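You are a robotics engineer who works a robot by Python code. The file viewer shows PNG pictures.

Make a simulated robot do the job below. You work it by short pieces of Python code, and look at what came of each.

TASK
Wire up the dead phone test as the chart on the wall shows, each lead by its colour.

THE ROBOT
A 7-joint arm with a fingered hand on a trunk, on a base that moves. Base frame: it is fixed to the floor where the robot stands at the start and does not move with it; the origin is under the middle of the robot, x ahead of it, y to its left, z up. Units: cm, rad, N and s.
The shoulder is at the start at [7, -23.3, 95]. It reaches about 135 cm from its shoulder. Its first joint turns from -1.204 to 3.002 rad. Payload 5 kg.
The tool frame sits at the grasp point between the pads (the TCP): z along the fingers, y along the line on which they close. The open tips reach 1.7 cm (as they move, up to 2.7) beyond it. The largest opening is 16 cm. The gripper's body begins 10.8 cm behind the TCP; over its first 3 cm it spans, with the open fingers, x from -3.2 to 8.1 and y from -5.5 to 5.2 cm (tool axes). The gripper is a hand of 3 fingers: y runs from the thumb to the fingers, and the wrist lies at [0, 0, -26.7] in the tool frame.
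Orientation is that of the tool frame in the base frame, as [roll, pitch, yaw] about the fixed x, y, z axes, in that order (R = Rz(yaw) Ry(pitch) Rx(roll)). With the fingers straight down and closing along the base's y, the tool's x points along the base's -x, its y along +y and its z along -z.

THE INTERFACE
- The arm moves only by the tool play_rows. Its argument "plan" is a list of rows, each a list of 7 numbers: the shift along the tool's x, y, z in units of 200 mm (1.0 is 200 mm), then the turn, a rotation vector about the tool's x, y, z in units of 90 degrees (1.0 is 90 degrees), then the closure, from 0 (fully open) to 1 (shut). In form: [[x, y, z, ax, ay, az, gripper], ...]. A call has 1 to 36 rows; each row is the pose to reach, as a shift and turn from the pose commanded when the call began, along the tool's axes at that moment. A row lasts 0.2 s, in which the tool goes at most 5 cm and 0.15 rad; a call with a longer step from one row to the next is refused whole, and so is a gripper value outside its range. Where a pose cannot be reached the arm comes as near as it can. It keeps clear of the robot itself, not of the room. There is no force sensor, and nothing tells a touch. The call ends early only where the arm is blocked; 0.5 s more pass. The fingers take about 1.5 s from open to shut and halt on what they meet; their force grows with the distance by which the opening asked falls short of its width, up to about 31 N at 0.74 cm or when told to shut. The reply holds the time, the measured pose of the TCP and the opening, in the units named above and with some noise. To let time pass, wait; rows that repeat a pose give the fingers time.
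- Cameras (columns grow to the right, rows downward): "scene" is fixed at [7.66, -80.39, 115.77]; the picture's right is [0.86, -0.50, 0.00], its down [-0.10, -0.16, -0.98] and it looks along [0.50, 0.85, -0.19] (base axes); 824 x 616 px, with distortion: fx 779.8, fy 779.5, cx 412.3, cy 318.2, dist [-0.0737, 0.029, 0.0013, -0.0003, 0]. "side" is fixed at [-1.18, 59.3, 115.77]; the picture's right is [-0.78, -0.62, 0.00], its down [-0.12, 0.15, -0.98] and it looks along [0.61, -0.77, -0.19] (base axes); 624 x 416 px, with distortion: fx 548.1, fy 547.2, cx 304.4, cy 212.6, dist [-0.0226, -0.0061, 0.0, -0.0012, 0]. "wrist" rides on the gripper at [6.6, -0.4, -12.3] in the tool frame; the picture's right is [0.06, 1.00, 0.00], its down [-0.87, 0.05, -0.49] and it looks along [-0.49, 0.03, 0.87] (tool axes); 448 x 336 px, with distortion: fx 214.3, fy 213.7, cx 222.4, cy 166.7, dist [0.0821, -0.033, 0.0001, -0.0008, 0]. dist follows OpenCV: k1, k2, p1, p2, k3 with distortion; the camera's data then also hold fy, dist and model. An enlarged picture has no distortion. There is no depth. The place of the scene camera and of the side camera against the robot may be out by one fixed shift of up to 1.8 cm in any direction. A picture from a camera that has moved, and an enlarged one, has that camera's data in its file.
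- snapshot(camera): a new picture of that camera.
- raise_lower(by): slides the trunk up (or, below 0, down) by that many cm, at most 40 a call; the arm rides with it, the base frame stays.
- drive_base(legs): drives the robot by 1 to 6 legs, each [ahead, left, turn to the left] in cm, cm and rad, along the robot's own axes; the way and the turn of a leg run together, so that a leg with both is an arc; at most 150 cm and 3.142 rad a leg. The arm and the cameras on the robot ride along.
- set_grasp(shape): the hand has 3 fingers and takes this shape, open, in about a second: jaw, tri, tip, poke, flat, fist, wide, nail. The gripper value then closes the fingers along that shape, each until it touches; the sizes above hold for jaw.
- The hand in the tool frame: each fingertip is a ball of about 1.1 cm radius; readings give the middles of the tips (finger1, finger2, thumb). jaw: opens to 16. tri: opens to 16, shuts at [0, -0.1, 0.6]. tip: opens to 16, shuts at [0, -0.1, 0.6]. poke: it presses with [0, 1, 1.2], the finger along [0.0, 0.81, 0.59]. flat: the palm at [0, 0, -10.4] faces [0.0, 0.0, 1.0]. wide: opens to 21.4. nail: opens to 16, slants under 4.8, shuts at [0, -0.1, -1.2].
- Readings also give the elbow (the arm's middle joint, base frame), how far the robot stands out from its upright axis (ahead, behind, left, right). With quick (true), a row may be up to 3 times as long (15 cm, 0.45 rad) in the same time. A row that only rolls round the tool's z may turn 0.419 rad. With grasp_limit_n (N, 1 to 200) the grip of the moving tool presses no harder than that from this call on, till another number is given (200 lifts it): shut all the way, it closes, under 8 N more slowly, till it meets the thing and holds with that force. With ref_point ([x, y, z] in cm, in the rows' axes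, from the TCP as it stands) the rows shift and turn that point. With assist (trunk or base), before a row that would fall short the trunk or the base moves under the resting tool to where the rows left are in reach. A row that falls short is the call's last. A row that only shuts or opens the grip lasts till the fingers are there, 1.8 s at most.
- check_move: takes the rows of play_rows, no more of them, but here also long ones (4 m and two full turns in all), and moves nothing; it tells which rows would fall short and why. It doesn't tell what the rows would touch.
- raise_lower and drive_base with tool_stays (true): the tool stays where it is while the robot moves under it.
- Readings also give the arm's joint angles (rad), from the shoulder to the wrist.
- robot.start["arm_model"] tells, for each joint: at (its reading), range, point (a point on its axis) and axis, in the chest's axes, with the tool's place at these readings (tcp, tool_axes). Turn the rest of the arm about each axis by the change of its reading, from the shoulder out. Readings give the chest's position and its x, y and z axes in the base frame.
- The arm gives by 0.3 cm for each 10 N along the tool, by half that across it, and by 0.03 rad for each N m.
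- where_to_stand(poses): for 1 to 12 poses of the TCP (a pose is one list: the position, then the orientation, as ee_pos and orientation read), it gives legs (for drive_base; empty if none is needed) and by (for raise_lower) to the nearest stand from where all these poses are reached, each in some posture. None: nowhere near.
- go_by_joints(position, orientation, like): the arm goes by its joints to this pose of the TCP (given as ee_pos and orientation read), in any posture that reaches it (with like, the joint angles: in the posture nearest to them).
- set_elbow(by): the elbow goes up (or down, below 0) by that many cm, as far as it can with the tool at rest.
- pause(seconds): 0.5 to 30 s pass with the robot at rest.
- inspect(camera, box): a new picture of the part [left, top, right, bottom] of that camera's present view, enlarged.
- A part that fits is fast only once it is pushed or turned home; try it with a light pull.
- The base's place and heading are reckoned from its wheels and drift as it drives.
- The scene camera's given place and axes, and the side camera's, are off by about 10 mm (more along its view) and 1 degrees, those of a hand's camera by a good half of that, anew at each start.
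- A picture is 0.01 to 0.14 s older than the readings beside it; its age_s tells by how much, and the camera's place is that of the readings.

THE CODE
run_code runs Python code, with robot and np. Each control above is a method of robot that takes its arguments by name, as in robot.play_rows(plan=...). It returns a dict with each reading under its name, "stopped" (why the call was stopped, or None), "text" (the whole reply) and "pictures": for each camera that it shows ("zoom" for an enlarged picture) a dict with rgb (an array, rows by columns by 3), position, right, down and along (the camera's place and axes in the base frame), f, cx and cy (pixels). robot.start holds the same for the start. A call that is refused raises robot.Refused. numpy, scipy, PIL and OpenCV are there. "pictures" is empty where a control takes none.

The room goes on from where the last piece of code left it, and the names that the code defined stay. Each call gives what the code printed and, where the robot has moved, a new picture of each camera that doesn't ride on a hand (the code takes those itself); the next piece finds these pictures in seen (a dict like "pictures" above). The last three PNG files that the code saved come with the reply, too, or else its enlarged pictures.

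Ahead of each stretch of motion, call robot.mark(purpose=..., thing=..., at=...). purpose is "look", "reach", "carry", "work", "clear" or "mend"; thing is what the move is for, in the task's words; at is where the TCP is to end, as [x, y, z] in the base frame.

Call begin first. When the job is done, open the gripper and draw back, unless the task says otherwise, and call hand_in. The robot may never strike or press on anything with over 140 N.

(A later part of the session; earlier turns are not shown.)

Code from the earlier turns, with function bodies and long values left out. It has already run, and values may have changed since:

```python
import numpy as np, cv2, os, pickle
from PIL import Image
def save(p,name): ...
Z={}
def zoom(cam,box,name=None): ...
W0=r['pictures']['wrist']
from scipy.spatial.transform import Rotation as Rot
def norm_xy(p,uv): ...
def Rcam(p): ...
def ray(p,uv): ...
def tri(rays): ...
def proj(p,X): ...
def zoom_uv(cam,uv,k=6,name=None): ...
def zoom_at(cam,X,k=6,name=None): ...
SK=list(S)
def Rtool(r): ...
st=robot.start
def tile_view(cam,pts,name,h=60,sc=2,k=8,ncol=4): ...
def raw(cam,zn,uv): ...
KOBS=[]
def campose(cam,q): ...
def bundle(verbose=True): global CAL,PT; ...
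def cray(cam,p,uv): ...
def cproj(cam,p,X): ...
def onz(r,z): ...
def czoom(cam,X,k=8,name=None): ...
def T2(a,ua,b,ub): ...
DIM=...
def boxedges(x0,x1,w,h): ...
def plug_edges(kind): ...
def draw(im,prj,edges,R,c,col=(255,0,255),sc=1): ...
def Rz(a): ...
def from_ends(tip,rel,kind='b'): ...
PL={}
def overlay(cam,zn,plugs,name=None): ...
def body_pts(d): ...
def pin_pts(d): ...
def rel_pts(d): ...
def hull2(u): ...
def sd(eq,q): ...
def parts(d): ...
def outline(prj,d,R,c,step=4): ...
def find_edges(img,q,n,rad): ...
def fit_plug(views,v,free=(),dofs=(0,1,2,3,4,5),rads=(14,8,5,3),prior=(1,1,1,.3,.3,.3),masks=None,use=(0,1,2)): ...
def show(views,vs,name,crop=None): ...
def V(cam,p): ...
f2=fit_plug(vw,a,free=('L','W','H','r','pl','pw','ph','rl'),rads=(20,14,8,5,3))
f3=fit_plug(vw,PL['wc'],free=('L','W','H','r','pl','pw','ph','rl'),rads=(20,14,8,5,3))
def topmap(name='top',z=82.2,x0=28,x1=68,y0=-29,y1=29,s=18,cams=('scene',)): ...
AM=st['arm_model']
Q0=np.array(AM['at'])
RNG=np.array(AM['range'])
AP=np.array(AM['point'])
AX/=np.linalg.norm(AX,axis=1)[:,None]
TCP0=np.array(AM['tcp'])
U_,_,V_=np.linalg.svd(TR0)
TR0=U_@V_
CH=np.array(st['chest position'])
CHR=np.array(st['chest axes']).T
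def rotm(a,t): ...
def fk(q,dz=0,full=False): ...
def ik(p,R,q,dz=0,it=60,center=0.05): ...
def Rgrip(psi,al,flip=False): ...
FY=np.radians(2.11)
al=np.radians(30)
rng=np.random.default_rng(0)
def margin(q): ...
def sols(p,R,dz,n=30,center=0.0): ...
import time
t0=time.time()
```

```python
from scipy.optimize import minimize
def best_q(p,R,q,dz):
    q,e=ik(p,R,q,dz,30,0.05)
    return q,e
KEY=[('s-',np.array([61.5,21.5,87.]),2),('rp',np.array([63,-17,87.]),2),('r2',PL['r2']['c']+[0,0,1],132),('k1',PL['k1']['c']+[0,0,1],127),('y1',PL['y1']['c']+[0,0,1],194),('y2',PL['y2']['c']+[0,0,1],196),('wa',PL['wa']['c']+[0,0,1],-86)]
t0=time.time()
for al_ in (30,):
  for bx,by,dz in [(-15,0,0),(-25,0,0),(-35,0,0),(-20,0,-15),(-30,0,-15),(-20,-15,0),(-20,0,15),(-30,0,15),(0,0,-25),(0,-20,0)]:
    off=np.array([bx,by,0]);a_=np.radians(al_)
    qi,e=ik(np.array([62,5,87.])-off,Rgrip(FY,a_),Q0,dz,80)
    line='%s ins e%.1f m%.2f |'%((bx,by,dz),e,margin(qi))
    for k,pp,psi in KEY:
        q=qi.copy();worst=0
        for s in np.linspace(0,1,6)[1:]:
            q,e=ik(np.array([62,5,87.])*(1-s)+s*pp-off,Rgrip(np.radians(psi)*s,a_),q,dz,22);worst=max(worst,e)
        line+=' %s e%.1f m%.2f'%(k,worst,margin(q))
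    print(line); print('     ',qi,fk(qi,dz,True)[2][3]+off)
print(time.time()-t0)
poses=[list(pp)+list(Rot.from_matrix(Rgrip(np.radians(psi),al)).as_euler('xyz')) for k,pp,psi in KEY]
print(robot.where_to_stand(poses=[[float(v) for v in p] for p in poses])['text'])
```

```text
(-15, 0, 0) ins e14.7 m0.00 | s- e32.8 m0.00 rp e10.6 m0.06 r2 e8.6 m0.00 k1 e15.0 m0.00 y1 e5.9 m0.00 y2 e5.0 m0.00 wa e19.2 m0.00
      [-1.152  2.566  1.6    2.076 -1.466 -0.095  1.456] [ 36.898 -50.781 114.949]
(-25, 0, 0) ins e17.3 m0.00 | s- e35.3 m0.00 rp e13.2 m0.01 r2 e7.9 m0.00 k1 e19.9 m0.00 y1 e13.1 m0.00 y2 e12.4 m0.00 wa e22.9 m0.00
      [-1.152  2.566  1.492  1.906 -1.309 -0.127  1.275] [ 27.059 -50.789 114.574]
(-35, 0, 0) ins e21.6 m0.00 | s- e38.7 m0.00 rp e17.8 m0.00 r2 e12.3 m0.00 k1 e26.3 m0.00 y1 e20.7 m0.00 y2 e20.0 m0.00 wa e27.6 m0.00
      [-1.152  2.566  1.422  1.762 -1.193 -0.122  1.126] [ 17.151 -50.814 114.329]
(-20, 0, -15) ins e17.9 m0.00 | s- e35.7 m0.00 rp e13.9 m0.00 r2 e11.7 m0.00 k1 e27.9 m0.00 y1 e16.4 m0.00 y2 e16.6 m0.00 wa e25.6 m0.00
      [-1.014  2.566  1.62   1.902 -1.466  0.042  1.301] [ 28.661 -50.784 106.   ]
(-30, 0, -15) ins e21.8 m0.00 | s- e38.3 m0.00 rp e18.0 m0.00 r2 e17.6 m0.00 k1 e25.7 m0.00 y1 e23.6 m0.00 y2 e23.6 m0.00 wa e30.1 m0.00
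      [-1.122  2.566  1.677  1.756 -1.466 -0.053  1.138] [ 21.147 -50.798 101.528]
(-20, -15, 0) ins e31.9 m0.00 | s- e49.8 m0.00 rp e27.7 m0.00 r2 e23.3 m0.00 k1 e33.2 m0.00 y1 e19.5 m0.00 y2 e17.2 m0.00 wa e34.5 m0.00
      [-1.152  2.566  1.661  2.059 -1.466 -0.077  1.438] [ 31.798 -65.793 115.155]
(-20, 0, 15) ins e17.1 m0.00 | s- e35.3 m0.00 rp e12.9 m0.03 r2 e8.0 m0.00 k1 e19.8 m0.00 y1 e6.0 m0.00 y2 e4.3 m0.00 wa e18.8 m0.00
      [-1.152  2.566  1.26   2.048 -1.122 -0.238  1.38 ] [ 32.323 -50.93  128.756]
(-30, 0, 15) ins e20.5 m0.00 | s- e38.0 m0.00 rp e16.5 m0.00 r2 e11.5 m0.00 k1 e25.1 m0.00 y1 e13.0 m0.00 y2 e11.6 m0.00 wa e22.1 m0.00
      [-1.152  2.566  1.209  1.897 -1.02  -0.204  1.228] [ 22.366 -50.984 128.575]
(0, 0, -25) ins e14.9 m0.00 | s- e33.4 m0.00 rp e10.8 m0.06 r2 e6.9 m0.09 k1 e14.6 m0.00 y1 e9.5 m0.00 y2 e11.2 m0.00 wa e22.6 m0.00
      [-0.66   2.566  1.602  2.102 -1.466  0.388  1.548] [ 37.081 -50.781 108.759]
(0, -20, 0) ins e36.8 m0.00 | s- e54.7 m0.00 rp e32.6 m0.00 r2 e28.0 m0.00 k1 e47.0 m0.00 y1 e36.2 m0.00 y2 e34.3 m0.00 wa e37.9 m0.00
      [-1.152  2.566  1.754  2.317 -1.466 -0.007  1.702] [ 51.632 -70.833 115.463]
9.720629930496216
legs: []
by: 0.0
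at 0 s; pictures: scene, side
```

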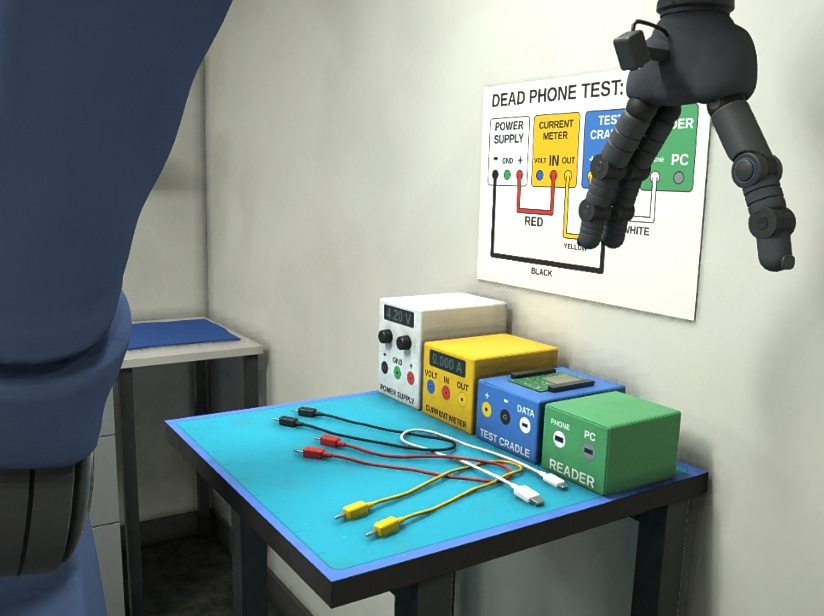

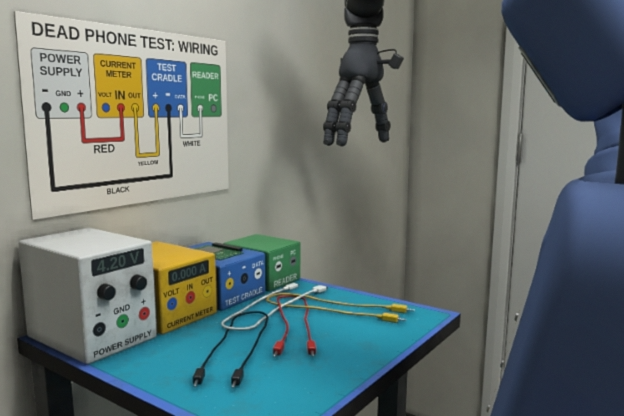

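```python
t0=time.time()
seeds={0:[2.7,0.1,-2.2,2.26,-0.8,0.15,1.96],15:[2.3,0.1,-2.1,2.3,-1.0,-0.17,2.05],30:[2.04,0.04,-2.2,2.26,-1.06,-0.45,2.08],45:[1.7,0.1,-2.2,2.1,-1.1,-0.7,1.95],58:[1.17,0.29,-1.9,1.88,-1.2,-1.03,1.52]}
for dz,sd_ in seeds.items():
    qi,e=ik(np.array([62,5,87.]),Rgrip(FY,al),sd_,dz,80)
    print(dz,'ins',qi,round(e,2),round(margin(qi),2),fk(qi,dz,True)[2][3])
    for k,pp,psi in KEY:
        q=qi.copy();worst=0
        for s in np.linspace(0,1,8)[1:]:
            q,e=ik(np.array([62,5,87.])*(1-s)+s*pp,Rgrip(np.radians(psi)*s,al),q,dz,25);worst=max(worst,e)
        print('   ',k,q,round(worst,2),round(margin(q),2),fk(q,dz,True)[2][3])
print(time.time()-t0)
```

```text
0 ins [ 2.43   0.265 -1.894  2.251 -1.172  0.103  1.925] 0.0 0.26 [ 43.954 -34.582 135.829]
    s- [ 2.426 -0.033 -1.844  2.01  -1.16   0.175  2.006] 0.0 0.31 [ 44.559 -17.876 136.448]
    rp [ 2.442  0.733 -1.975  2.404 -1.254  0.051  1.597] 0.0 0.11 [ 36.533 -58.366 127.595]
    r2 [ 2.016  0.694 -1.589  2.348 -0.975  0.687 -0.346] 0.0 0.17 [ 48.19  -56.384 114.431]
    k1 [ 1.989  0.398 -1.61   2.111 -0.919  0.583 -0.225] 0.0 0.4 [ 55.729 -41.649 116.356]
    y1 [ 2.386  0.592 -2.024  2.343 -1.23   1.017 -1.748] 0.0 0.17 [ 41.492 -51.861 129.03 ]
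    y2 [ 2.453  0.624 -2.133  2.342 -1.288  1.005 -1.922] 0.0 0.17 [ 38.725 -53.583 130.207]
    wa [ 2.459  0.322 -2.181  2.208 -1.466  0.53   3.002] 0.26 0.0 [ 42.939 -38.164 135.591]
15 ins [ 2.219  0.173 -2.005  2.304 -1.16  -0.185  2.034] 0.0 0.21 [ 52.576 -29.656 142.326]
    s- [ 2.215 -0.117 -1.933  2.056 -1.167 -0.074  2.107] 0.0 0.28 [ 52.095 -13.315 142.058]
    rp [ 2.18   0.703 -2.052  2.464 -1.225 -0.286  1.663] 0.0 0.05 [ 44.945 -57.104 134.18 ]
    r2 [ 1.777  0.671 -1.681  2.377 -1.003  0.398 -0.477] 0.0 0.14 [ 52.449 -55.345 118.919]
    k1 [ 1.763  0.377 -1.679  2.135 -0.949  0.34  -0.341] 0.0 0.38 [ 59.717 -40.542 119.721]
    y1 [ 2.087  0.584 -2.044  2.375 -1.206  0.697 -1.685] 0.0 0.14 [ 50.23  -51.519 132.413]
    y2 [ 2.136  0.64  -2.122  2.374 -1.251  0.687 -1.828] 0.0 0.14 [ 47.754 -54.311 133.341]
    wa [ 2.186  0.354 -2.206  2.158 -1.466  0.304  3.002] 7.35 0.0 [ 52.205 -39.971 139.037]
30 ins [ 1.946  0.108 -2.111  2.253 -1.197 -0.469  2.063] 0.0 0.26 [ 60.023 -26.167 143.631]
    s- [ 1.942 -0.175 -2.03   2.008 -1.221 -0.326  2.13 ] 0.0 0.23 [ 58.631 -10.217 143.119]
    rp [ 1.841  0.695 -2.072  2.408 -1.221 -0.619  1.617] 0.0 0.11 [ 51.142 -56.751 135.21 ]
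    r2 [ 1.495  0.653 -1.734  2.303 -1.044  0.143 -0.668] 0.0 0.21 [ 53.734 -54.498 120.698]
    k1 [ 1.509  0.363 -1.725  2.069 -0.989  0.128 -0.517] 0.0 0.44 [ 60.715 -39.822 120.933]
    y1 [ 1.797  0.555 -2.097  2.299 -1.219  0.402 -1.731] 0.0 0.21 [ 55.644 -50.186 134.089]
    y2 [ 1.83   0.622 -2.149  2.298 -1.253  0.393 -1.853] 0.0 0.21 [ 53.479 -53.479 135.024]
    wa [ 1.885  0.377 -2.211  2.056 -1.466  0.052  3.002] 10.35 0.0 [ 58.451 -41.205 139.201]
45 ins [ 1.623  0.128 -2.147  2.107 -1.239 -0.728  1.957] 0.0 0.23 [ 63.173 -27.353 140.714]
    s- [ 1.623 -0.17  -2.095  1.87  -1.274 -0.578  2.043] 0.0 0.19 [ 61.861 -10.647 140.835]
    rp [ 1.413  0.757 -1.926  2.253 -1.155 -0.893  1.352] 0.0 0.26 [ 49.543 -59.354 131.786]
    r2 [ 1.215  0.638 -1.737  2.137 -1.051 -0.042 -0.905] 0.0 0.38 [ 51.199 -53.796 122.8  ]
    k1 [ 1.25   0.356 -1.732  1.918 -1.008 -0.033 -0.744] 0.0 0.46 [ 58.027 -39.419 122.252]
    y1 [ 1.521  0.53  -2.123  2.129 -1.231  0.173 -1.845] 0.0 0.24 [ 56.968 -48.945 135.399]
    y2 [ 1.543  0.597 -2.154  2.127 -1.254  0.163 -1.953] 0.0 0.21 [ 55.188 -52.295 136.427]
    wa [ 1.583  0.374 -2.188  1.902 -1.466 -0.198  3.002] 9.2 0.0 [ 60.457 -41.015 138.339]
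58 ins [ 1.253  0.253 -1.989  1.916 -1.228 -0.979  1.627] 0.0 0.24 [ 59.026 -34.046 134.125]
    s- [ 1.295 -0.086 -2.033  1.683 -1.285 -0.835  1.8  ] 0.0 0.18 [ 60.133 -15.165 136.068]
    rp [ 0.962  0.823 -1.646  2.072 -0.846 -1.051  0.807] 0.0 0.44 [ 40.444 -61.987 129.206]
    r2 [ 1.007  0.608 -1.72   1.936 -1.011 -0.132 -1.129] 0.0 0.46 [ 47.511 -52.368 126.627]
    k1 [ 1.048  0.337 -1.718  1.727 -0.985 -0.117 -0.969] 0.0 0.48 [ 53.76  -38.376 125.301]
    y1 [ 1.296  0.503 -2.107  1.919 -1.227  0.032 -1.987] 0.0 0.24 [ 55.377 -47.598 137.256]
    y2 [ 1.311  0.566 -2.124  1.917 -1.243  0.023 -2.085] 0.0 0.22 [ 54.    -50.773 138.343]
    wa [ 1.339  0.343 -2.149  1.728 -1.466 -0.393  3.002] 5.09 0.0 [ 59.066 -39.273 138.45 ]
7.361824035644531
at 0 s; pictures: none, as the robot has not moved
```

```python
def eul(R): return [float(v) for v in Rot.from_matrix(R).as_euler('xyz')]
r1=PL['r1'];Rg=Rgrip(r1['yaw'],al)
for dz in (0,10,20):
  for h in (12,20):
    pre=r1['c']+[0,0,h]
    q1,e=ik(pre,Rg,[2.0,0.69,-1.59,2.35,-0.97,0.69,-0.35],dz,60);print(dz,h,q1,e,margin(q1))
    if dz==0:
      for s in np.linspace(0,1,11):
        p_,R_,P_,A_=fk(Q0*(1-s)+q1*s,dz,True);print('   ',p_,R_[:,2],'elbow',P_[3],'wrist',P_[5])
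# white reach, unflipped, self-motion
for dz in (0,10,20,40,58):
    s=[q for q in sols(PL['wa']['c']+[0,0,1],Rgrip(PL['wa']['yaw'],al),dz,40) if q[1]<1.6]
    s.sort(key=lambda q:-margin(q));print('wa',dz,len(s))
    for q in s[:3]: print('    ',q,round(margin(q),2),fk(q,dz,True)[2][3])
```

```text
0 12 [ 2.134  0.675 -1.505  2.24  -0.977  0.759 -0.076] 2.922963456271891e-14 0.2736251592225232
    [ 58.983 -35.847 110.963] [ 0.006 -0.001 -1.   ] elbow [ 17.613 -52.354 141.923] wrist [ 58.822 -35.837 137.634]
    [ 54.45  -46.486 111.178] [ 0.122  0.15  -0.981] elbow [  7.504 -61.376 136.355] wrist [ 51.191 -50.502 137.343]
    [ 51.146 -52.916 107.607] [ 0.217  0.319 -0.923] elbow [  0.794 -68.896 127.335] wrist [ 45.359 -61.415 132.217]
    [ 50.498 -54.456 102.263] [ 0.271  0.489 -0.829] elbow [ -1.39  -74.576 116.607] wrist [ 43.255 -67.5   124.371]
    [ 52.41  -51.113  97.458] [ 0.269  0.643 -0.717] elbow [  1.23  -78.167 106.239] wrist [ 45.232 -68.274 116.571]
    [ 55.49  -43.578  94.821] [ 0.204  0.763 -0.614] elbow [  8.034 -79.527  98.224] wrist [ 50.053 -63.92  111.192]
    [ 57.804 -33.132  94.691] [ 0.087  0.83  -0.552] elbow [ 17.619 -78.628  94.098] wrist [ 55.481 -55.263 109.393]
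    [ 57.823 -21.436  96.109] [-0.052  0.832 -0.552] elbow [ 28.084 -75.553  94.656] wrist [ 59.217 -43.643 110.815]
    [ 55.141 -10.279  97.399] [-0.175  0.766 -0.619] elbow [ 37.394 -70.487  99.823] wrist [ 59.808 -30.707 113.9  ]
    [50.656 -1.297 97.064] [-0.243  0.632 -0.736] elbow [ 43.76  -63.699 108.693] wrist [ 57.147 -18.161 116.681]
    [46.139  4.274 94.582] [-0.234  0.442 -0.866] elbow [ 45.955 -55.514 119.732] wrist [ 52.385  -7.517 117.676]
0 20 [ 2.238  0.663 -1.482  2.149 -0.997  0.895 -0.071] 6.684708745993729e-14 0.3643887762215261
    [ 58.983 -35.847 110.963] [ 0.006 -0.001 -1.   ] elbow [ 17.613 -52.354 141.923] wrist [ 58.822 -35.837 137.634]
    [ 54.281 -46.323 112.075] [ 0.132  0.165 -0.977] elbow [  7.074 -61.418 136.318] wrist [ 50.762 -50.733 138.143]
    [ 50.839 -52.765 109.363] [ 0.235  0.346 -0.908] elbow [  0.15  -68.963 127.109] wrist [ 44.557 -61.989 133.587]
    [ 50.136 -54.501 104.869] [ 0.293  0.525 -0.799] elbow [ -1.977 -74.646 116.202] wrist [ 42.31  -68.497 126.182]
    [ 52.078 -51.495 100.941] [ 0.286  0.683 -0.672] elbow [  0.932 -78.216 105.838] wrist [ 44.437 -69.715 118.858]
    [ 55.234 -44.357  99.216] [ 0.21   0.802 -0.56 ] elbow [  8.12 -79.53  98.14] wrist [ 49.634 -65.739 114.144]
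    [ 57.625 -34.255 100.003] [ 0.079  0.864 -0.497] elbow [ 17.991 -78.56   94.688] wrist [ 55.505 -57.299 113.263]
    [ 57.696 -22.732 102.282] [-0.07   0.859 -0.507] elbow [ 28.438 -75.392  96.209] wrist [ 59.575 -45.645 115.805]
    [ 55.045 -11.476 104.322] [-0.196  0.783 -0.591] elbow [ 37.274 -70.212 102.457] wrist [ 60.27  -32.361 120.066]
    [ 50.595  -2.063 104.592] [-0.257  0.64  -0.724] elbow [ 42.652 -63.295 112.292] wrist [ 57.464 -19.136 123.897]
    [ 46.139   4.274 102.582] [-0.234  0.442 -0.866] elbow [ 43.411 -54.974 123.923] wrist [ 52.385  -7.517 125.676]
10 12 [ 2.001  0.675 -1.558  2.318 -0.967  0.578 -0.119] 7.322232200667235e-14 0.19512633770617827
10 20 [ 2.108  0.676 -1.514  2.259 -0.973  0.723 -0.081] 4.00647183654943e-14 0.25470221686198746
20 12 [ 1.851  0.664 -1.621  2.354 -0.972  0.391 -0.197] 4.7332286224322056e-14 0.15959437836408474
20 20 [ 1.972  0.673 -1.571  2.329 -0.967  0.54  -0.132] 3.641481354218465e-14 0.1844493664134368
wa 0 0
wa 10 0
wa 20 0
wa 40 5
     [ 1.912  0.062 -2.559  2.091 -1.086 -0.009 -2.964] 0.01 [ 61.028 -24.764 150.696]
     [ 1.912  0.062 -2.559  2.091 -1.085 -0.008 -2.964] 0.01 [ 61.026 -24.752 150.704]
     [ 1.824  0.176 -2.418  2.079 -1.269 -0.061 -2.998] 0.0 [ 61.699 -30.713 146.073]
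wa 58 0
at 0 s; pictures: none, as the robot has not moved
```

```python
print('room corner',onz(ray(W0,(81,104)),0),'wall pt',onz(ray(W0,(60,36)),0))
dz=40
for h in (16,):
    pre=r1['c']+[0,0,h]
    q1,e=ik(pre,Rg,[1.5,0.6,-1.9,2.2,-1.1,0.2,-0.5],dz,60);print(dz,h,q1,e,margin(q1))
    for s in np.linspace(0,1,11):
        p_,R_,P_,A_=fk(Q0*(1-s)+q1*s,dz,True);print('   ',p_,R_[:,2],'elbow',P_[3],'wrist',P_[5])
# flipped hand for the white plugs
for psi,pp in [(-87,PL['wa']['c']+[0,0,1]),(-45,np.array([58,-18,88.])),(2,np.array([63,-17,87.])),(2,np.array([63,-11,87.]))]:
    q,e=ik(pp,Rgrip(np.radians(psi),al,True),[1.6,0.5,-2.1,2.1,-1.2,-0.3,-0.5],dz,80);print(psi,q,e,margin(q))
for a_ in (0,10,20,30):
  for psi in (-87,-75,-60,-45):
    q,e=ik(PL['wa']['c']+[0,0,1],Rgrip(np.radians(psi),np.radians(a_)),[1.4,0.6,-2.0,2.1,-1.2,-0.3,2.6],dz,80);print(a_,psi,q,round(e,2),round(margin(q),2))
```

```text
room corner [  87.187 -111.759    0.   ] wall pt [  55.724 -112.717    0.   ]
40 16 [ 1.56   0.647 -1.687  2.315 -1.002  0.113 -0.387] 4.33673034613075e-14 0.19806664866364443
    [ 58.983 -35.847 150.963] [ 0.006 -0.001 -1.   ] elbow [ 17.613 -52.354 181.923] wrist [ 58.822 -35.837 177.634]
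    [ 55.836 -48.482 147.354] [ 0.083  0.096 -0.992] elbow [  9.91  -61.539 176.107] wrist [ 53.616 -51.037 173.81 ]
    [ 53.091 -56.405 139.709] [ 0.136  0.211 -0.968] elbow [  4.643 -69.16  167.475] wrist [ 49.448 -62.049 165.52 ]
    [ 52.2   -58.657 129.8  ] [ 0.164  0.339 -0.926] elbow [  2.666 -74.853 157.138] wrist [ 47.827 -67.706 154.505]
    [ 53.408 -55.175 119.872] [ 0.16   0.465 -0.871] elbow [  4.35  -78.361 146.463] wrist [ 49.131 -67.585 143.089]
    [ 55.807 -46.791 111.81 ] [ 0.122  0.574 -0.81 ] elbow [  9.527 -79.546 136.858] wrist [ 52.553 -62.092 133.412]
    [ 57.841 -35.085 106.523] [ 0.051  0.649 -0.759] elbow [ 17.52  -78.398 129.561] wrist [ 56.478 -52.388 126.775]
    [ 58.044 -22.107 103.753] [-0.042  0.678 -0.734] elbow [ 27.257 -75.031 125.452] wrist [ 59.148 -40.186 123.331]
    [ 55.714 -10.029 102.358] [-0.136  0.653 -0.745] elbow [ 37.449 -69.665 124.946] wrist [ 59.341 -27.452 122.224]
    [ 51.27   -0.778 100.943] [-0.208  0.573 -0.793] elbow [ 46.781 -62.604 127.951] wrist [ 56.822 -16.068 122.08 ]
    [46.139  4.274 98.582] [-0.234  0.442 -0.866] elbow [ 54.104 -54.203 133.916] wrist [ 52.383  -7.519 121.676]
-87 [ 1.791  0.211 -2.368  2.07  -1.327 -0.068  0.146] 2.6401764823361703e-14 0.13909304889031726
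-45 [ 1.868  0.2   -2.374  2.299 -1.319 -0.42  -0.303] 5.097292709171975e-14 0.14734121425904712
2 [ 1.563  0.731 -1.992  2.313 -1.201 -0.81  -1.667] 8.427250148135815e-14 0.20008853726273168
2 [ 1.636  0.541 -2.077  2.288 -1.219 -0.782 -1.47 ] 1.2650299545734766e-13 0.2253448087806893
0 -87 [ 1.568  0.77  -1.951  2.154 -1.248 -0.209  2.869] 0.0 0.13
0 -75 [ 1.584  0.765 -1.973  2.155 -1.232 -0.205  2.662] 0.0 0.23
0 -60 [ 1.597  0.761 -1.991  2.156 -1.22  -0.202  2.402] 0.0 0.25
0 -45 [ 1.604  0.759 -2.001  2.156 -1.213 -0.2    2.142] 0.0 0.25
10 -87 [ 1.514  0.659 -1.889  2.128 -1.466 -0.248  3.002] 0.34 0.0
10 -75 [ 1.674  0.602 -2.111  2.164 -1.287 -0.244  2.84 ] 0.0 0.16
10 -60 [ 1.674  0.616 -2.117  2.19  -1.269 -0.298  2.588] 0.0 0.2
10 -45 [ 1.663  0.645 -2.107  2.213 -1.255 -0.349  2.319] 0.0 0.21
20 -87 [ 1.608  0.537 -2.047  2.046 -1.466 -0.193  3.002] 5.75 0.0
20 -75 [ 1.668  0.462 -2.142  2.149 -1.426 -0.267  3.002] 0.0 0.0
20 -60 [ 1.735  0.435 -2.248  2.205 -1.318 -0.352  2.795] 0.0 0.15
20 -45 [ 1.721  0.48  -2.239  2.251 -1.303 -0.464  2.543] 0.0 0.16
30 -87 [ 1.681  0.381 -2.197  1.949 -1.466 -0.106  3.002] 10.45 0.0
30 -75 [ 1.694  0.346 -2.226  2.066 -1.466 -0.227  3.002] 5.5 0.0
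30 -60 [ 1.758  0.242 -2.352  2.2   -1.386 -0.362  3.002] 0.0 0.0
30 -45 [ 1.763  0.262 -2.384  2.268 -1.356 -0.527  2.809] 0.0 0.11
at 0 s; pictures: none, as the robot has not moved
```

```python
LOG=[]
def rec(r):
    global LAST
    LAST=r;LOG.append({k:v for k,v in r.items() if k not in('pictures','text')})
    print('t',r['clock'],'stopped',r['stopped'],'pos',r['ee_pos'],'ori',r['orientation'],'w',r['gripper_width']);print('  tips',r['fingertips'],'\n  q',r['joint angles'],'elbow',r['elbow'],'trunk',r['trunk travel left (down, up)'],'base',r['robot x, y, heading'])
    return r
pre=r1['c']+[0,0,14]
robot.mark(purpose='reach',thing='red lead, first plug',at=[float(v) for v in r1['c']+[0,0,0.6]])
rec(robot.set_grasp(shape='tip'))
zoom('scene',[560,10,824,290],'hand_sc');zoom('side',[290,0,430,160],'hand_si')
rec(robot.raise_lower(by=40))
q1,e=ik(pre,Rg,[1.5,0.6,-1.9,2.2,-1.1,0.2,-0.5],40,60)
try:
    rec(robot.go_by_joints(position=[float(v) for v in pre],orientation=eul(Rg),like=[float(v) for v in q1]))
    print(LAST['text'])
except robot.Refused as ex: print('refused',ex)
```

```text
t 0.9 stopped None pos [59.22, -36.31, 110.73] ori [3.135, 0.002, 3.141] w 16.0
  tips [[1.54, 8.97, 0.65], [-1.5, 8.95, 0.72], [-0.01, -9.18, 0.48]] 
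  q [-0.155, 2.564, 0.562, 1.822, -1.461, 0.995, 0.698] elbow [17.53, -52.08, 141.88] trunk [-34.0, 60.0] base [0.36, -0.04, -0.003]
t 6.2 stopped None pos [59.34, -36.28, 150.64] ori [3.135, 0.002, 3.141] w 16.0
  tips [[1.54, 8.97, 0.65], [-1.5, 8.95, 0.72], [-0.01, -9.18, 0.48]] 
  q [-0.154, 2.567, 0.56, 1.82, -1.463, 1.0, 0.695] elbow [17.46, -52.15, 182.05] trunk [-74.0, 20.0] base [0.36, -0.04, -0.003]
t 16.2 stopped None pos [46.22, 4.2, 96.62] ori [-3.14, 0.531, -1.083] w 16.01
  tips [[1.51, 9.01, 0.68], [-1.52, 8.99, 0.59], [-0.01, -9.18, 0.48]] 
  q [1.496, 0.642, -1.653, 2.307, -1.035, 0.077, -0.407] elbow [53.94, -53.63, 130.97] trunk [-74.0, 20.0] base [0.36, -0.04, -0.003]
clock: 16.2
ee_pos: [46.22, 4.2, 96.62]
orientation: [-3.14, 0.531, -1.083]
gripper_width: 16.01
shape: tip
fingertips: [[1.51, 9.01, 0.68], [-1.52, 8.99, 0.59], [-0.01, -9.18, 0.48]]
joint angles: [1.496, 0.642, -1.653, 2.307, -1.035, 0.077, -0.407]
elbow: [53.94, -53.63, 130.97]
trunk travel left (down, up): [-74.0, 20.0]
robot x, y, heading: [0.36, -0.04, -0.003]
stands out: [63.0, 28.0, 28.0, 62.5]
chest position: [0.58, -0.44, 134.76]
chest axes: [[1.0, 0.0, -0.0042], [0.0, 1.0, 0.0034], [0.0042, -0.0034, 1.0]]
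at 16 s; pictures: scene, side, hand_sc.png, hand_si.png
```

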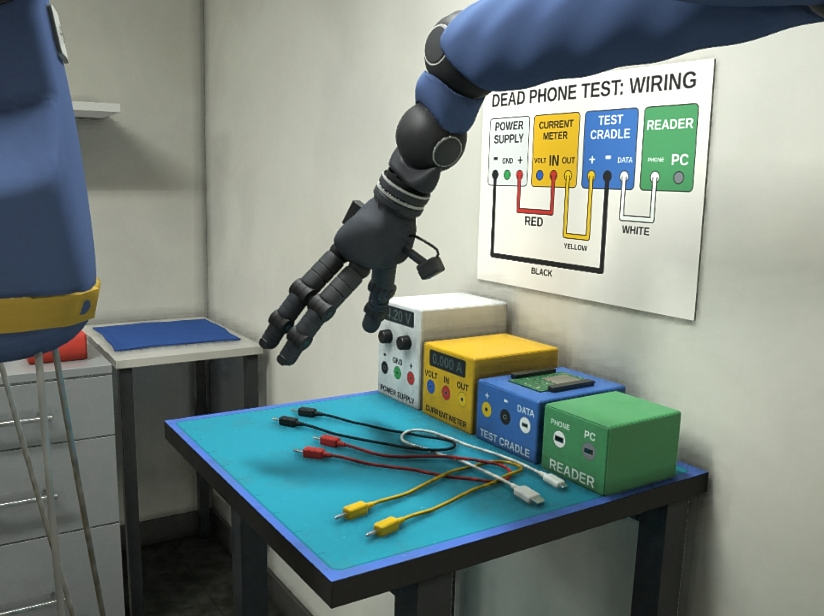

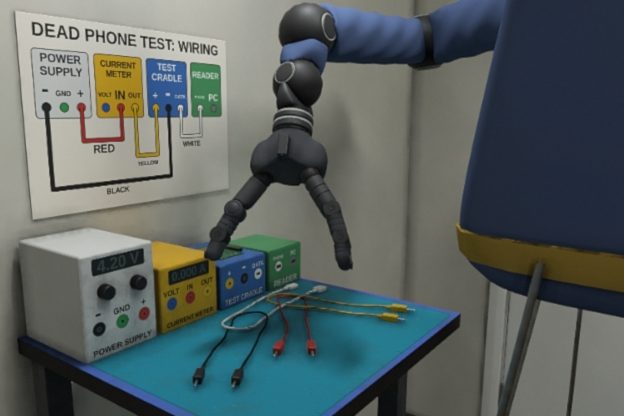

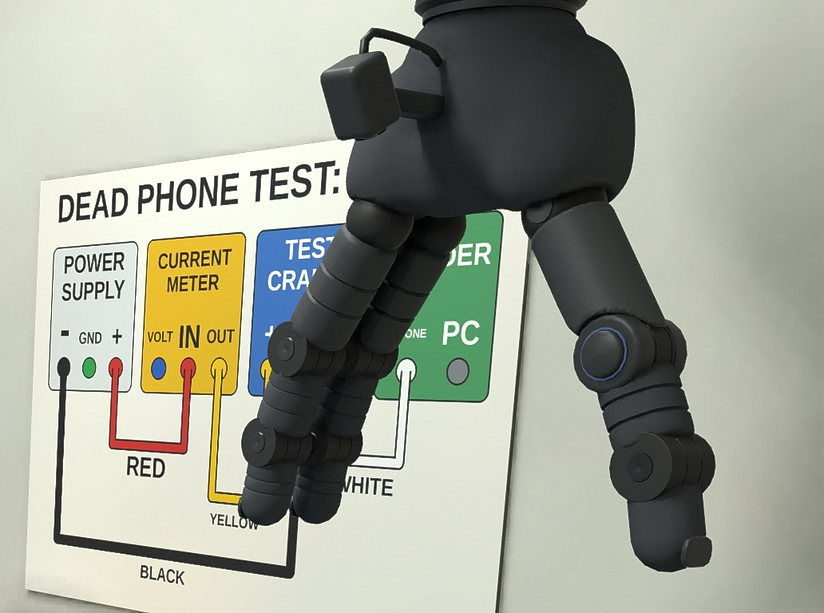

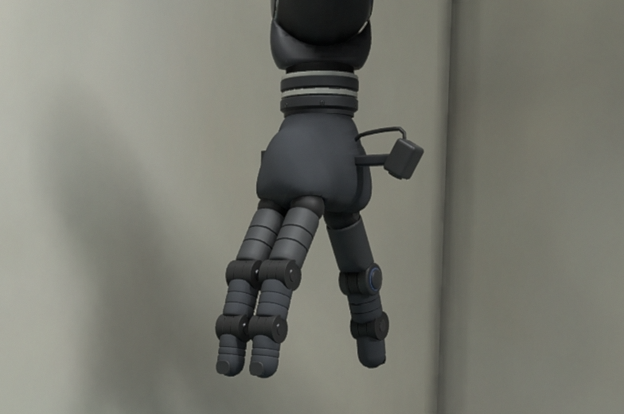

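```python
CMD=[pre.copy(),Rg.copy()]
def tips_of(r): return np.array(r['ee_pos'])+np.array(r['fingertips'])@Rtool(r).T
def mark_circle(cam,p,im,X,rad,col=(255,0,255)):
    Rc,pc,fs=CAL[cam];d=(X-pc)/np.linalg.norm(X-pc);e1=np.cross(d,[0,0,1]);e1/=np.linalg.norm(e1);e2=np.cross(d,e1)
    a=np.linspace(0,2*np.pi,40,endpoint=False);u=cproj(cam,p,X+rad*(np.outer(np.cos(a),e1)+np.outer(np.sin(a),e2)))
    for q in u: cv2.circle(im,tuple(np.round(q*16).astype(int)),14,col,-1,cv2.LINE_AA,4)
TR=[1.05,1.05,1.18]
def tip_views(r,which=(0,1,2),k=10,h=110,name='tv'):
    T=tips_of(r);rows=[];info={}
    for cam in('scene','side'):
        row=[]
        for i in which:
            p=czoom(cam,T[i],k);im=p['rgb'].copy();mark_circle(cam,p,im,T[i],TR[i]);u=np.round(cproj(cam,p,T[i])[0]).astype(int)
            im=np.pad(im,((h,h),(h,h),(0,0)))[u[1]:u[1]+2*h,u[0]:u[0]+2*h];row.append(cv2.resize(im,None,fx=1.5,fy=1.5,interpolation=cv2.INTER_CUBIC));info[cam,i]=p
        rows.append(np.hstack(row))
    Image.fromarray(np.vstack(rows)).save(name+'.png');return info
TV1=tip_views(LAST);R1=LAST
WP=[]
def wsnap(name='w',sc=2):
    p=robot.snapshot(camera='wrist')['pictures']['wrist'];WP.append((p,LAST))
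    Image.fromarray(p['rgb']).resize((448*sc,336*sc),Image.LANCZOS).save(name+'.png');return p
p=wsnap();print({k:v for k,v in p.items() if k!='rgb'})
```

```text
{'position': array([ 52.22,  -6.14, 103.96]), 'right': array([-0.856, -0.515, -0.03 ]), 'down': array([-0.282,  0.418,  0.863]), 'along': array([-0.432,  0.748, -0.504]), 'f': 214.3, 'cx': 222.4, 'cy': 166.7, 'fy': 213.7, 'dist': array([ 0.082, -0.033,  0.   , -0.001,  0.   ]), 'model': 'radial', 'age_s': 0.128}
at 16 s; pictures: tv.png, w.png
```

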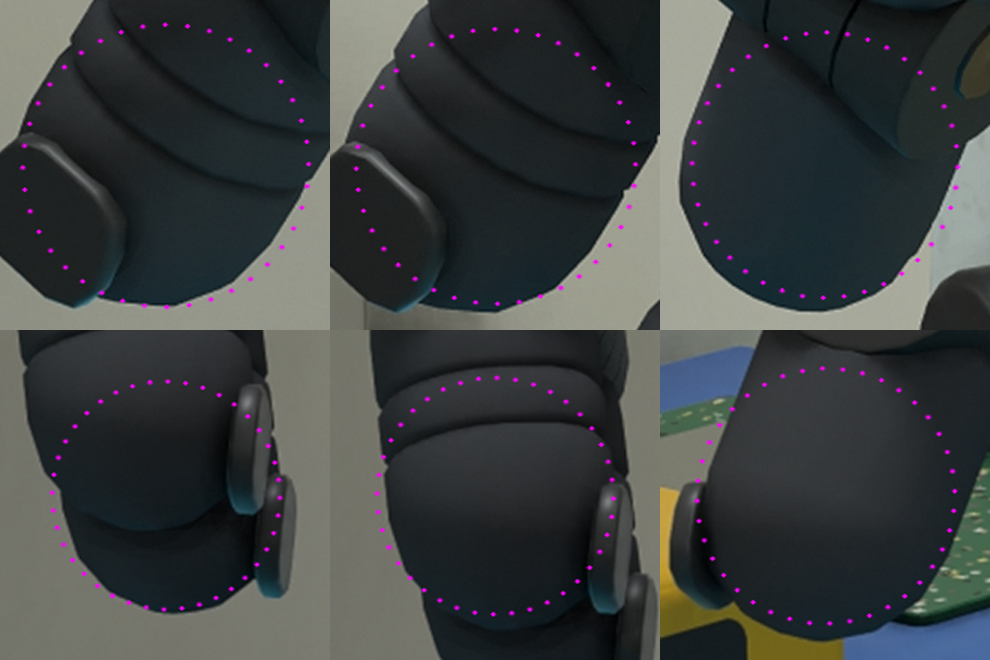

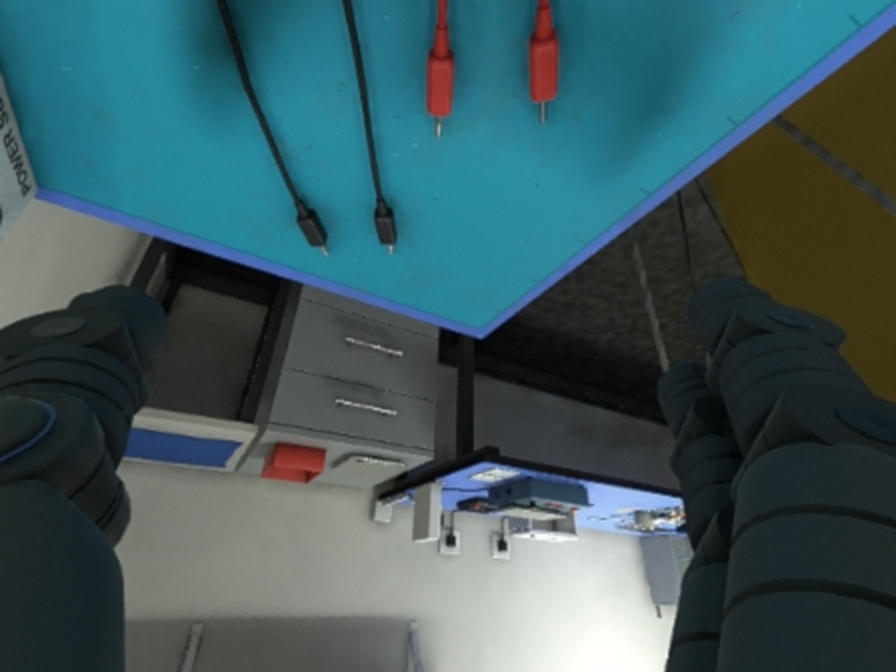

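```python
def add_tip_obs(r,info,picks,h=110):
    T=tips_of(r)
    for (cam,i),q in picks.items():
        p=info[cam,i];u0=np.round(cproj(cam,p,T[i])[0]);u=(np.array(q)+0.5)/1.5-0.5-h+u0
        KOBS.append((cam,T[i].copy(),norm_xy(p,u)[0],0.08))
add_tip_obs(R1,TV1,{('scene',0):(153,172),('scene',1):(152,178),('scene',2):(152,183),('side',0):(165,170),('side',1):(168,178),('side',2):(170,182)})
old=dict(PT);bundle(False);print({k:PT[k]-old[k] for k in('r1tip','mi','y1tip','rp','s-','tNR')})
GCMD=0.0
def rel_row(p,R,g):
    return [float(v) for v in np.r_[CMD[1].T@(p-CMD[0])/20,Rot.from_matrix(CMD[1].T@R).as_rotvec()/(np.pi/2),g]]
def play(poses,**kw):
    """poses: list of (p,R,g)"""
    global GCMD
    rows=[rel_row(*w) for w in poses]
    r=robot.play_rows(plan=rows,**kw);rec(r)
    CMD[0],CMD[1]=np.array(poses[-1][0],float),np.array(poses[-1][1]);GCMD=poses[-1][2]
    print('  err',np.array(r['ee_pos'])-CMD[0],'rot err',Rot.from_matrix(Rtool(r)@CMD[1].T).as_rotvec())
    extra=[l for l in r['text'].split('\n') if not any(l.startswith(k) for k in r.keys())]
    if extra: print('  ',extra)
    return r
def ease(n):
    t=np.arange(1,n+1)/n;return 0.5*t+0.5*(3*t**2-2*t**3)
def line(p1,R1=None,g1=None,n=None,step=2.5,start=None):
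    p0,R0,g0=start if start else (CMD[0],CMD[1],GCMD)
    R1=R0 if R1 is None else R1;g1=g0 if g1 is None else g1
    rv=Rot.from_matrix(R1@R0.T).as_rotvec()
    if n is None: n=int(max(1,np.ceil(np.linalg.norm(p1-p0)*1.25/step),np.ceil(np.linalg.norm(rv)*1.25/0.14)))
    return [(p0+(p1-p0)*s,Rot.from_rotvec(rv*s).as_matrix()@R0,g0+(g1-g0)*s) for s in ease(n)]
d_=PT['r1tip']-old['r1tip']
for k in PL: PL[k]['c']=PL[k]['c']+(PT[k+'tip']-old[k+'tip'] if k+'tip' in PT else PT['rp']-old['rp'])
r1=PL['r1']
play(line(r1['c']+[0,0,5.5],Rg,0.84,n=9))
p=czoom('scene',CMD[0]+[0,0,2],4,'a');p=czoom('side',CMD[0]+[0,0,2],4,'b');wsnap();
```

```text
{'r1tip': array([ 0.078, -0.059,  0.099]), 'mi': array([ 0.033, -0.081,  0.089]), 'y1tip': array([ 0.065, -0.007,  0.096]), 'rp': array([ 0.001, -0.037,  0.084]), 's-': array([ 0.057, -0.11 ,  0.092]), 'tNR': array([0.064, 0.019, 0.096])}
t 18.5 stopped None pos [46.17, 4.43, 88.1] ori [-3.14, 0.531, -1.083] w 5.04
  tips [[1.54, 2.92, 0.61], [-1.48, 2.96, 0.58], [0.04, -4.42, 0.5]] 
  q [1.384, 0.632, -1.728, 2.238, -0.986, -0.031, -0.534] elbow [53.83, -53.52, 125.58] trunk [-74.0, 20.0] base [0.36, -0.04, -0.003]
  err [-0.047  0.215 -0.081] rot err [ 0.007  0.002 -0.   ]
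at 19 s; pictures: scene, side, a.png, b.png, w.png
```

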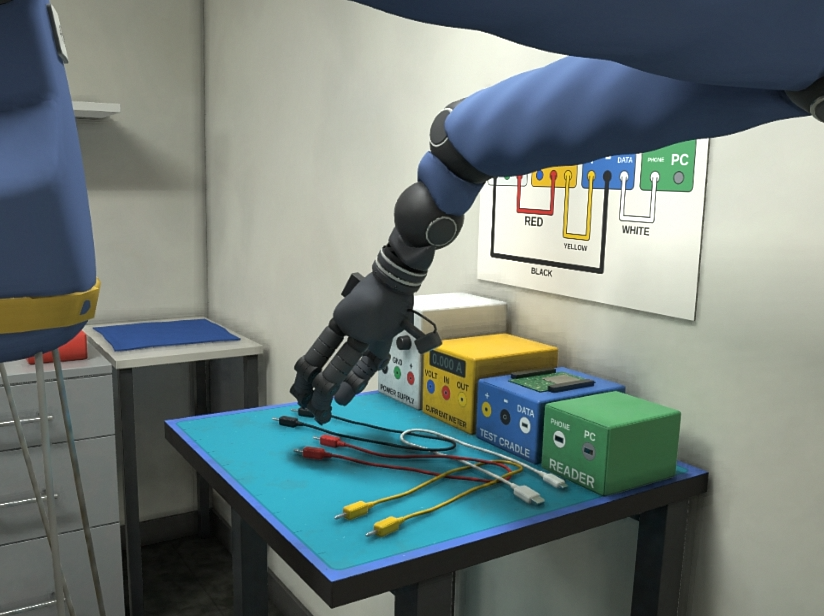

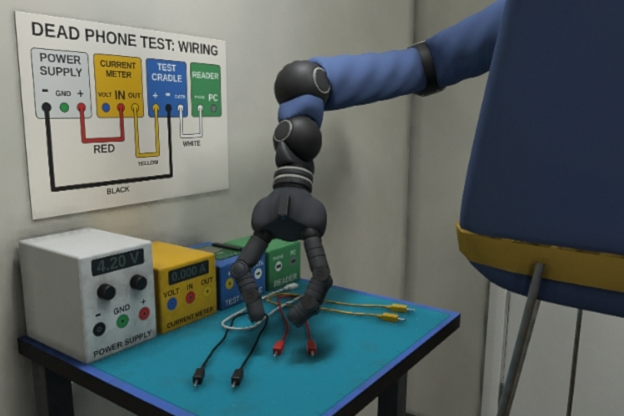

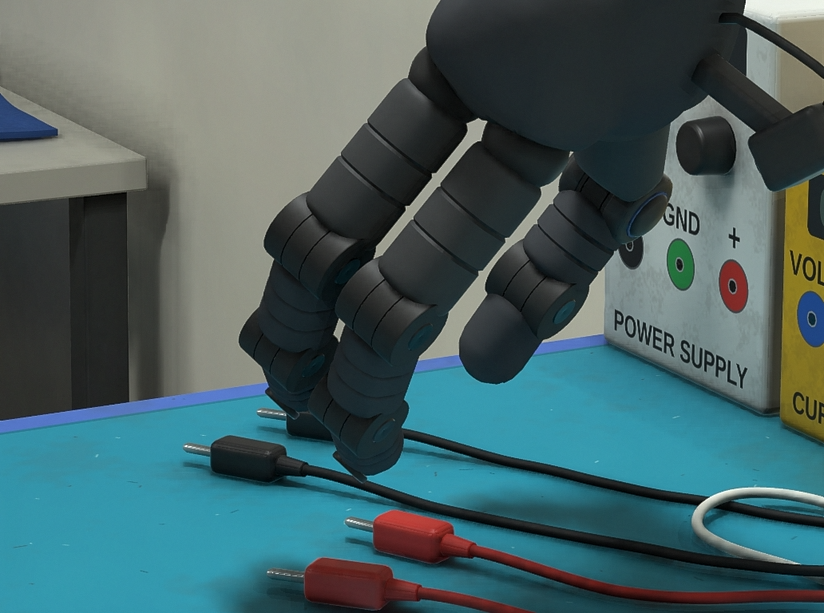

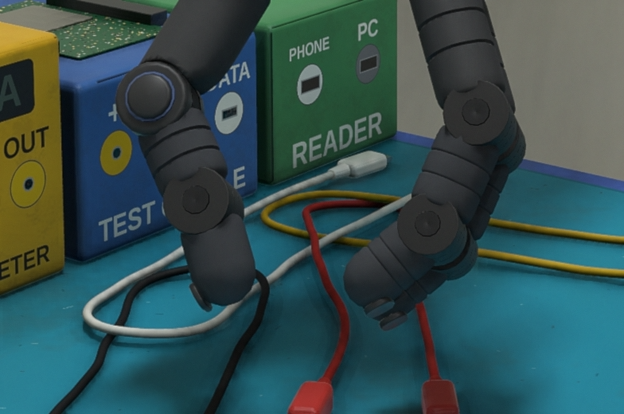

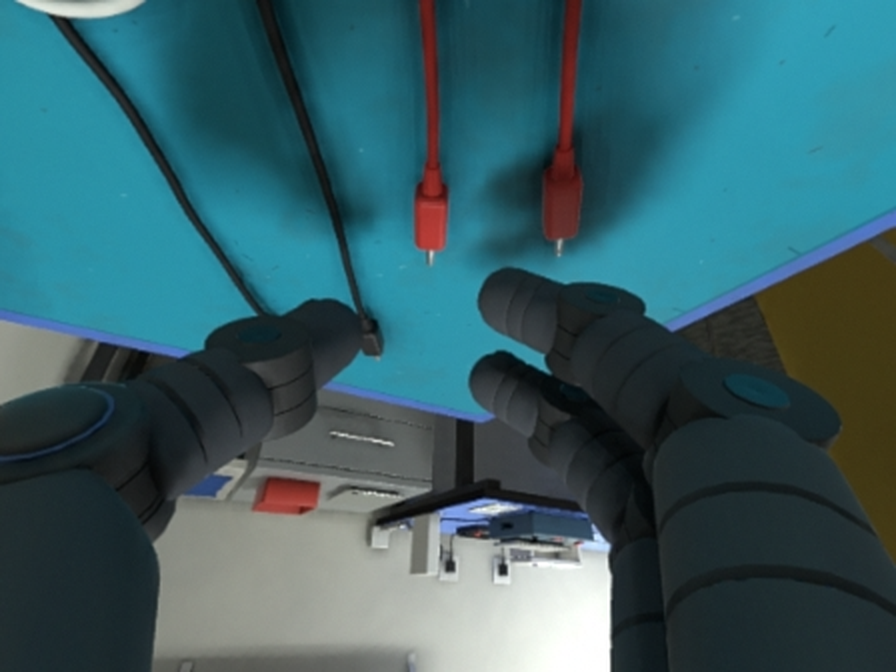

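```python
rec(robot.pause(seconds=0.5))
TV2=tip_views(LAST,h=130);R2=LAST
p=czoom('side',CMD[0]+[0,0,4],3.5,'b')
```

```text
t 19.4 stopped None pos [46.15, 4.42, 88.12] ori [-3.14, 0.531, -1.083] w 2.31
  tips [[1.5, 1.84, 0.48], [-1.53, 1.77, 0.48], [-0.09, -2.0, 0.36]] 
  q [1.384, 0.634, -1.728, 2.238, -0.988, -0.031, -0.534] elbow [53.76, -53.45, 125.19] trunk [-74.0, 20.0] base [0.36, -0.04, -0.003]
at 19 s; pictures: scene, side, tv.png, b.png
```

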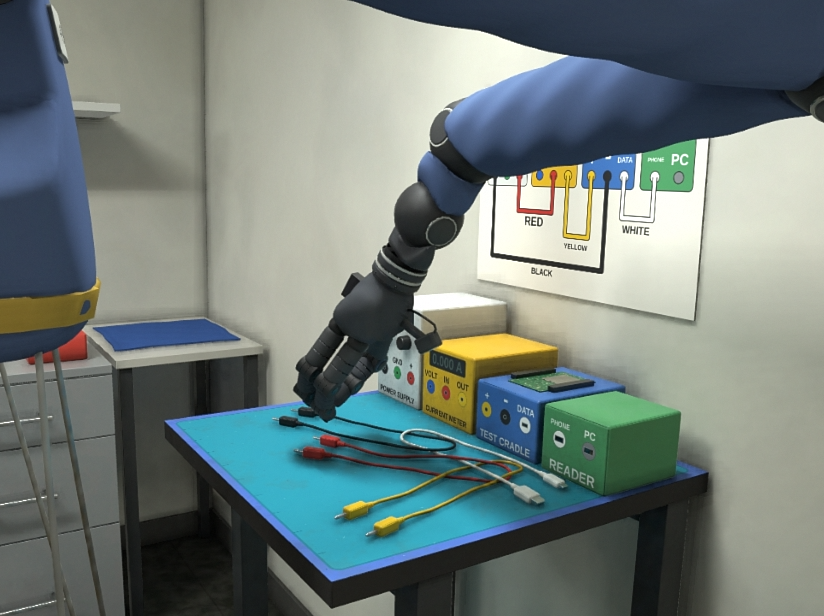

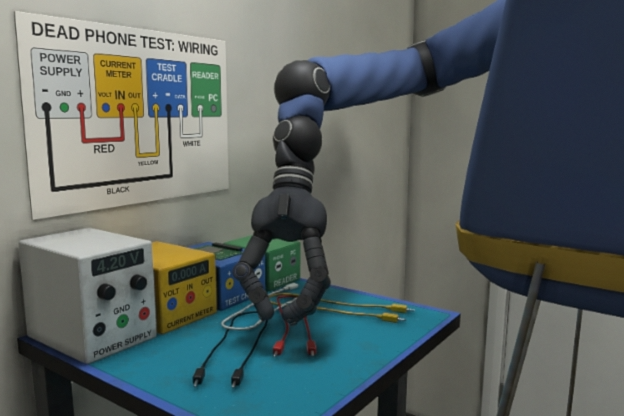

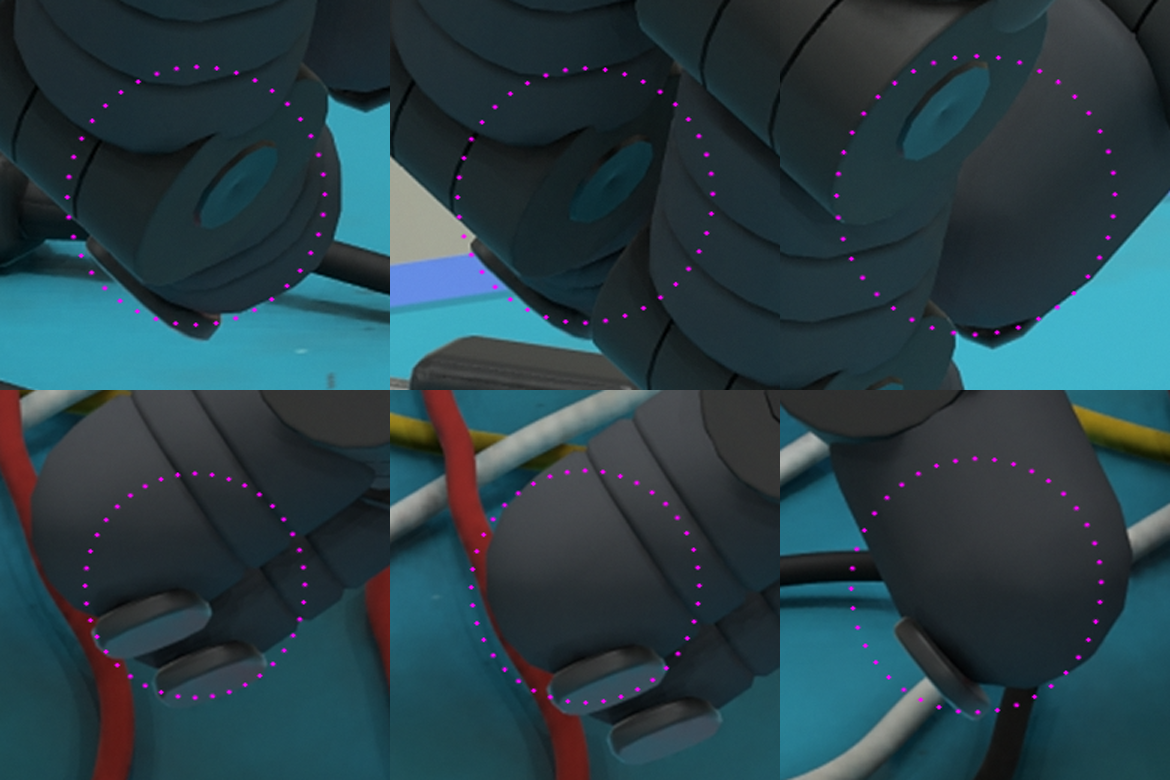

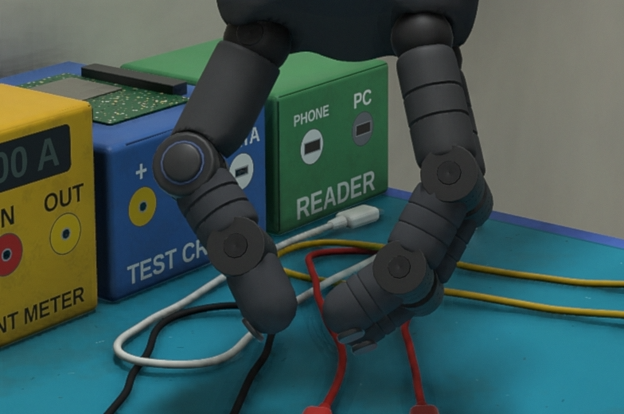

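```python
def to_tool_plane(r,ray_,x):
    R=Rtool(r);o=R.T@(ray_[0]-np.array(r['ee_pos']));d=R.T@ray_[1];return o+d*(x-o[0])/d[0]
for n,uv,x in [('f PIP',(452,173),-2.9),('f DIP',(399,268),-2.85),('f MCP',(421,30),-1.5),('f tip',(351,305),-1.5),('t PIP',(181,161),-1.55),('t DIP',(235,249),-1.4),('t base',(262,38),0),('t tip',(267,303),0)]:
    print(n,to_tool_plane(LAST,cray('side',Z['b'],uv),x))
for n,uv,x in [('f PIP',(287,350),2.9),('f DIP',(257,445),2.85),('f MCP',(381,225),1.5),('t PIP',(602,357),1.55),('t DIP',(640,467),1.4),('t base',(556,205),0),('t tip',(668,537),0),('f tip',(264,503),1.5)]:
    print('open',n,to_tool_plane(LOG[0],cray('scene',Z['hand_sc'],uv),x))
p=czoom('side',CMD[0]+[0,0,0.5],7,'a');p=robot.inspect(camera='wrist',box=[150,110,300,222])['pictures']['zoom'];save(p,'wz.png')
```

```text
f PIP [-2.9    5.687 -5.038]
f DIP [-2.85   3.948 -1.189]
f MCP [ -1.5     3.665 -11.284]
f tip [-1.5    1.949  0.143]
t PIP [-1.55  -5.71  -5.207]
t DIP [-1.4   -3.025 -1.776]
t base [  0.     -3.384 -11.092]
t tip [ 0.    -1.796  0.058]
open f PIP [ 2.9    6.852 -5.781]
open f DIP [ 2.85   8.302 -1.834]
open f MCP [  1.5     3.587 -10.653]
open t PIP [ 1.55  -6.948 -5.615]
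open t DIP [ 1.4   -8.74  -1.953]
open t base [ -0.     -3.286 -11.042]
open t tip [-0.    -9.124  0.439]
open f tip [1.5   9.071 0.705]
at 19 s; pictures: a.png, wz.png
```

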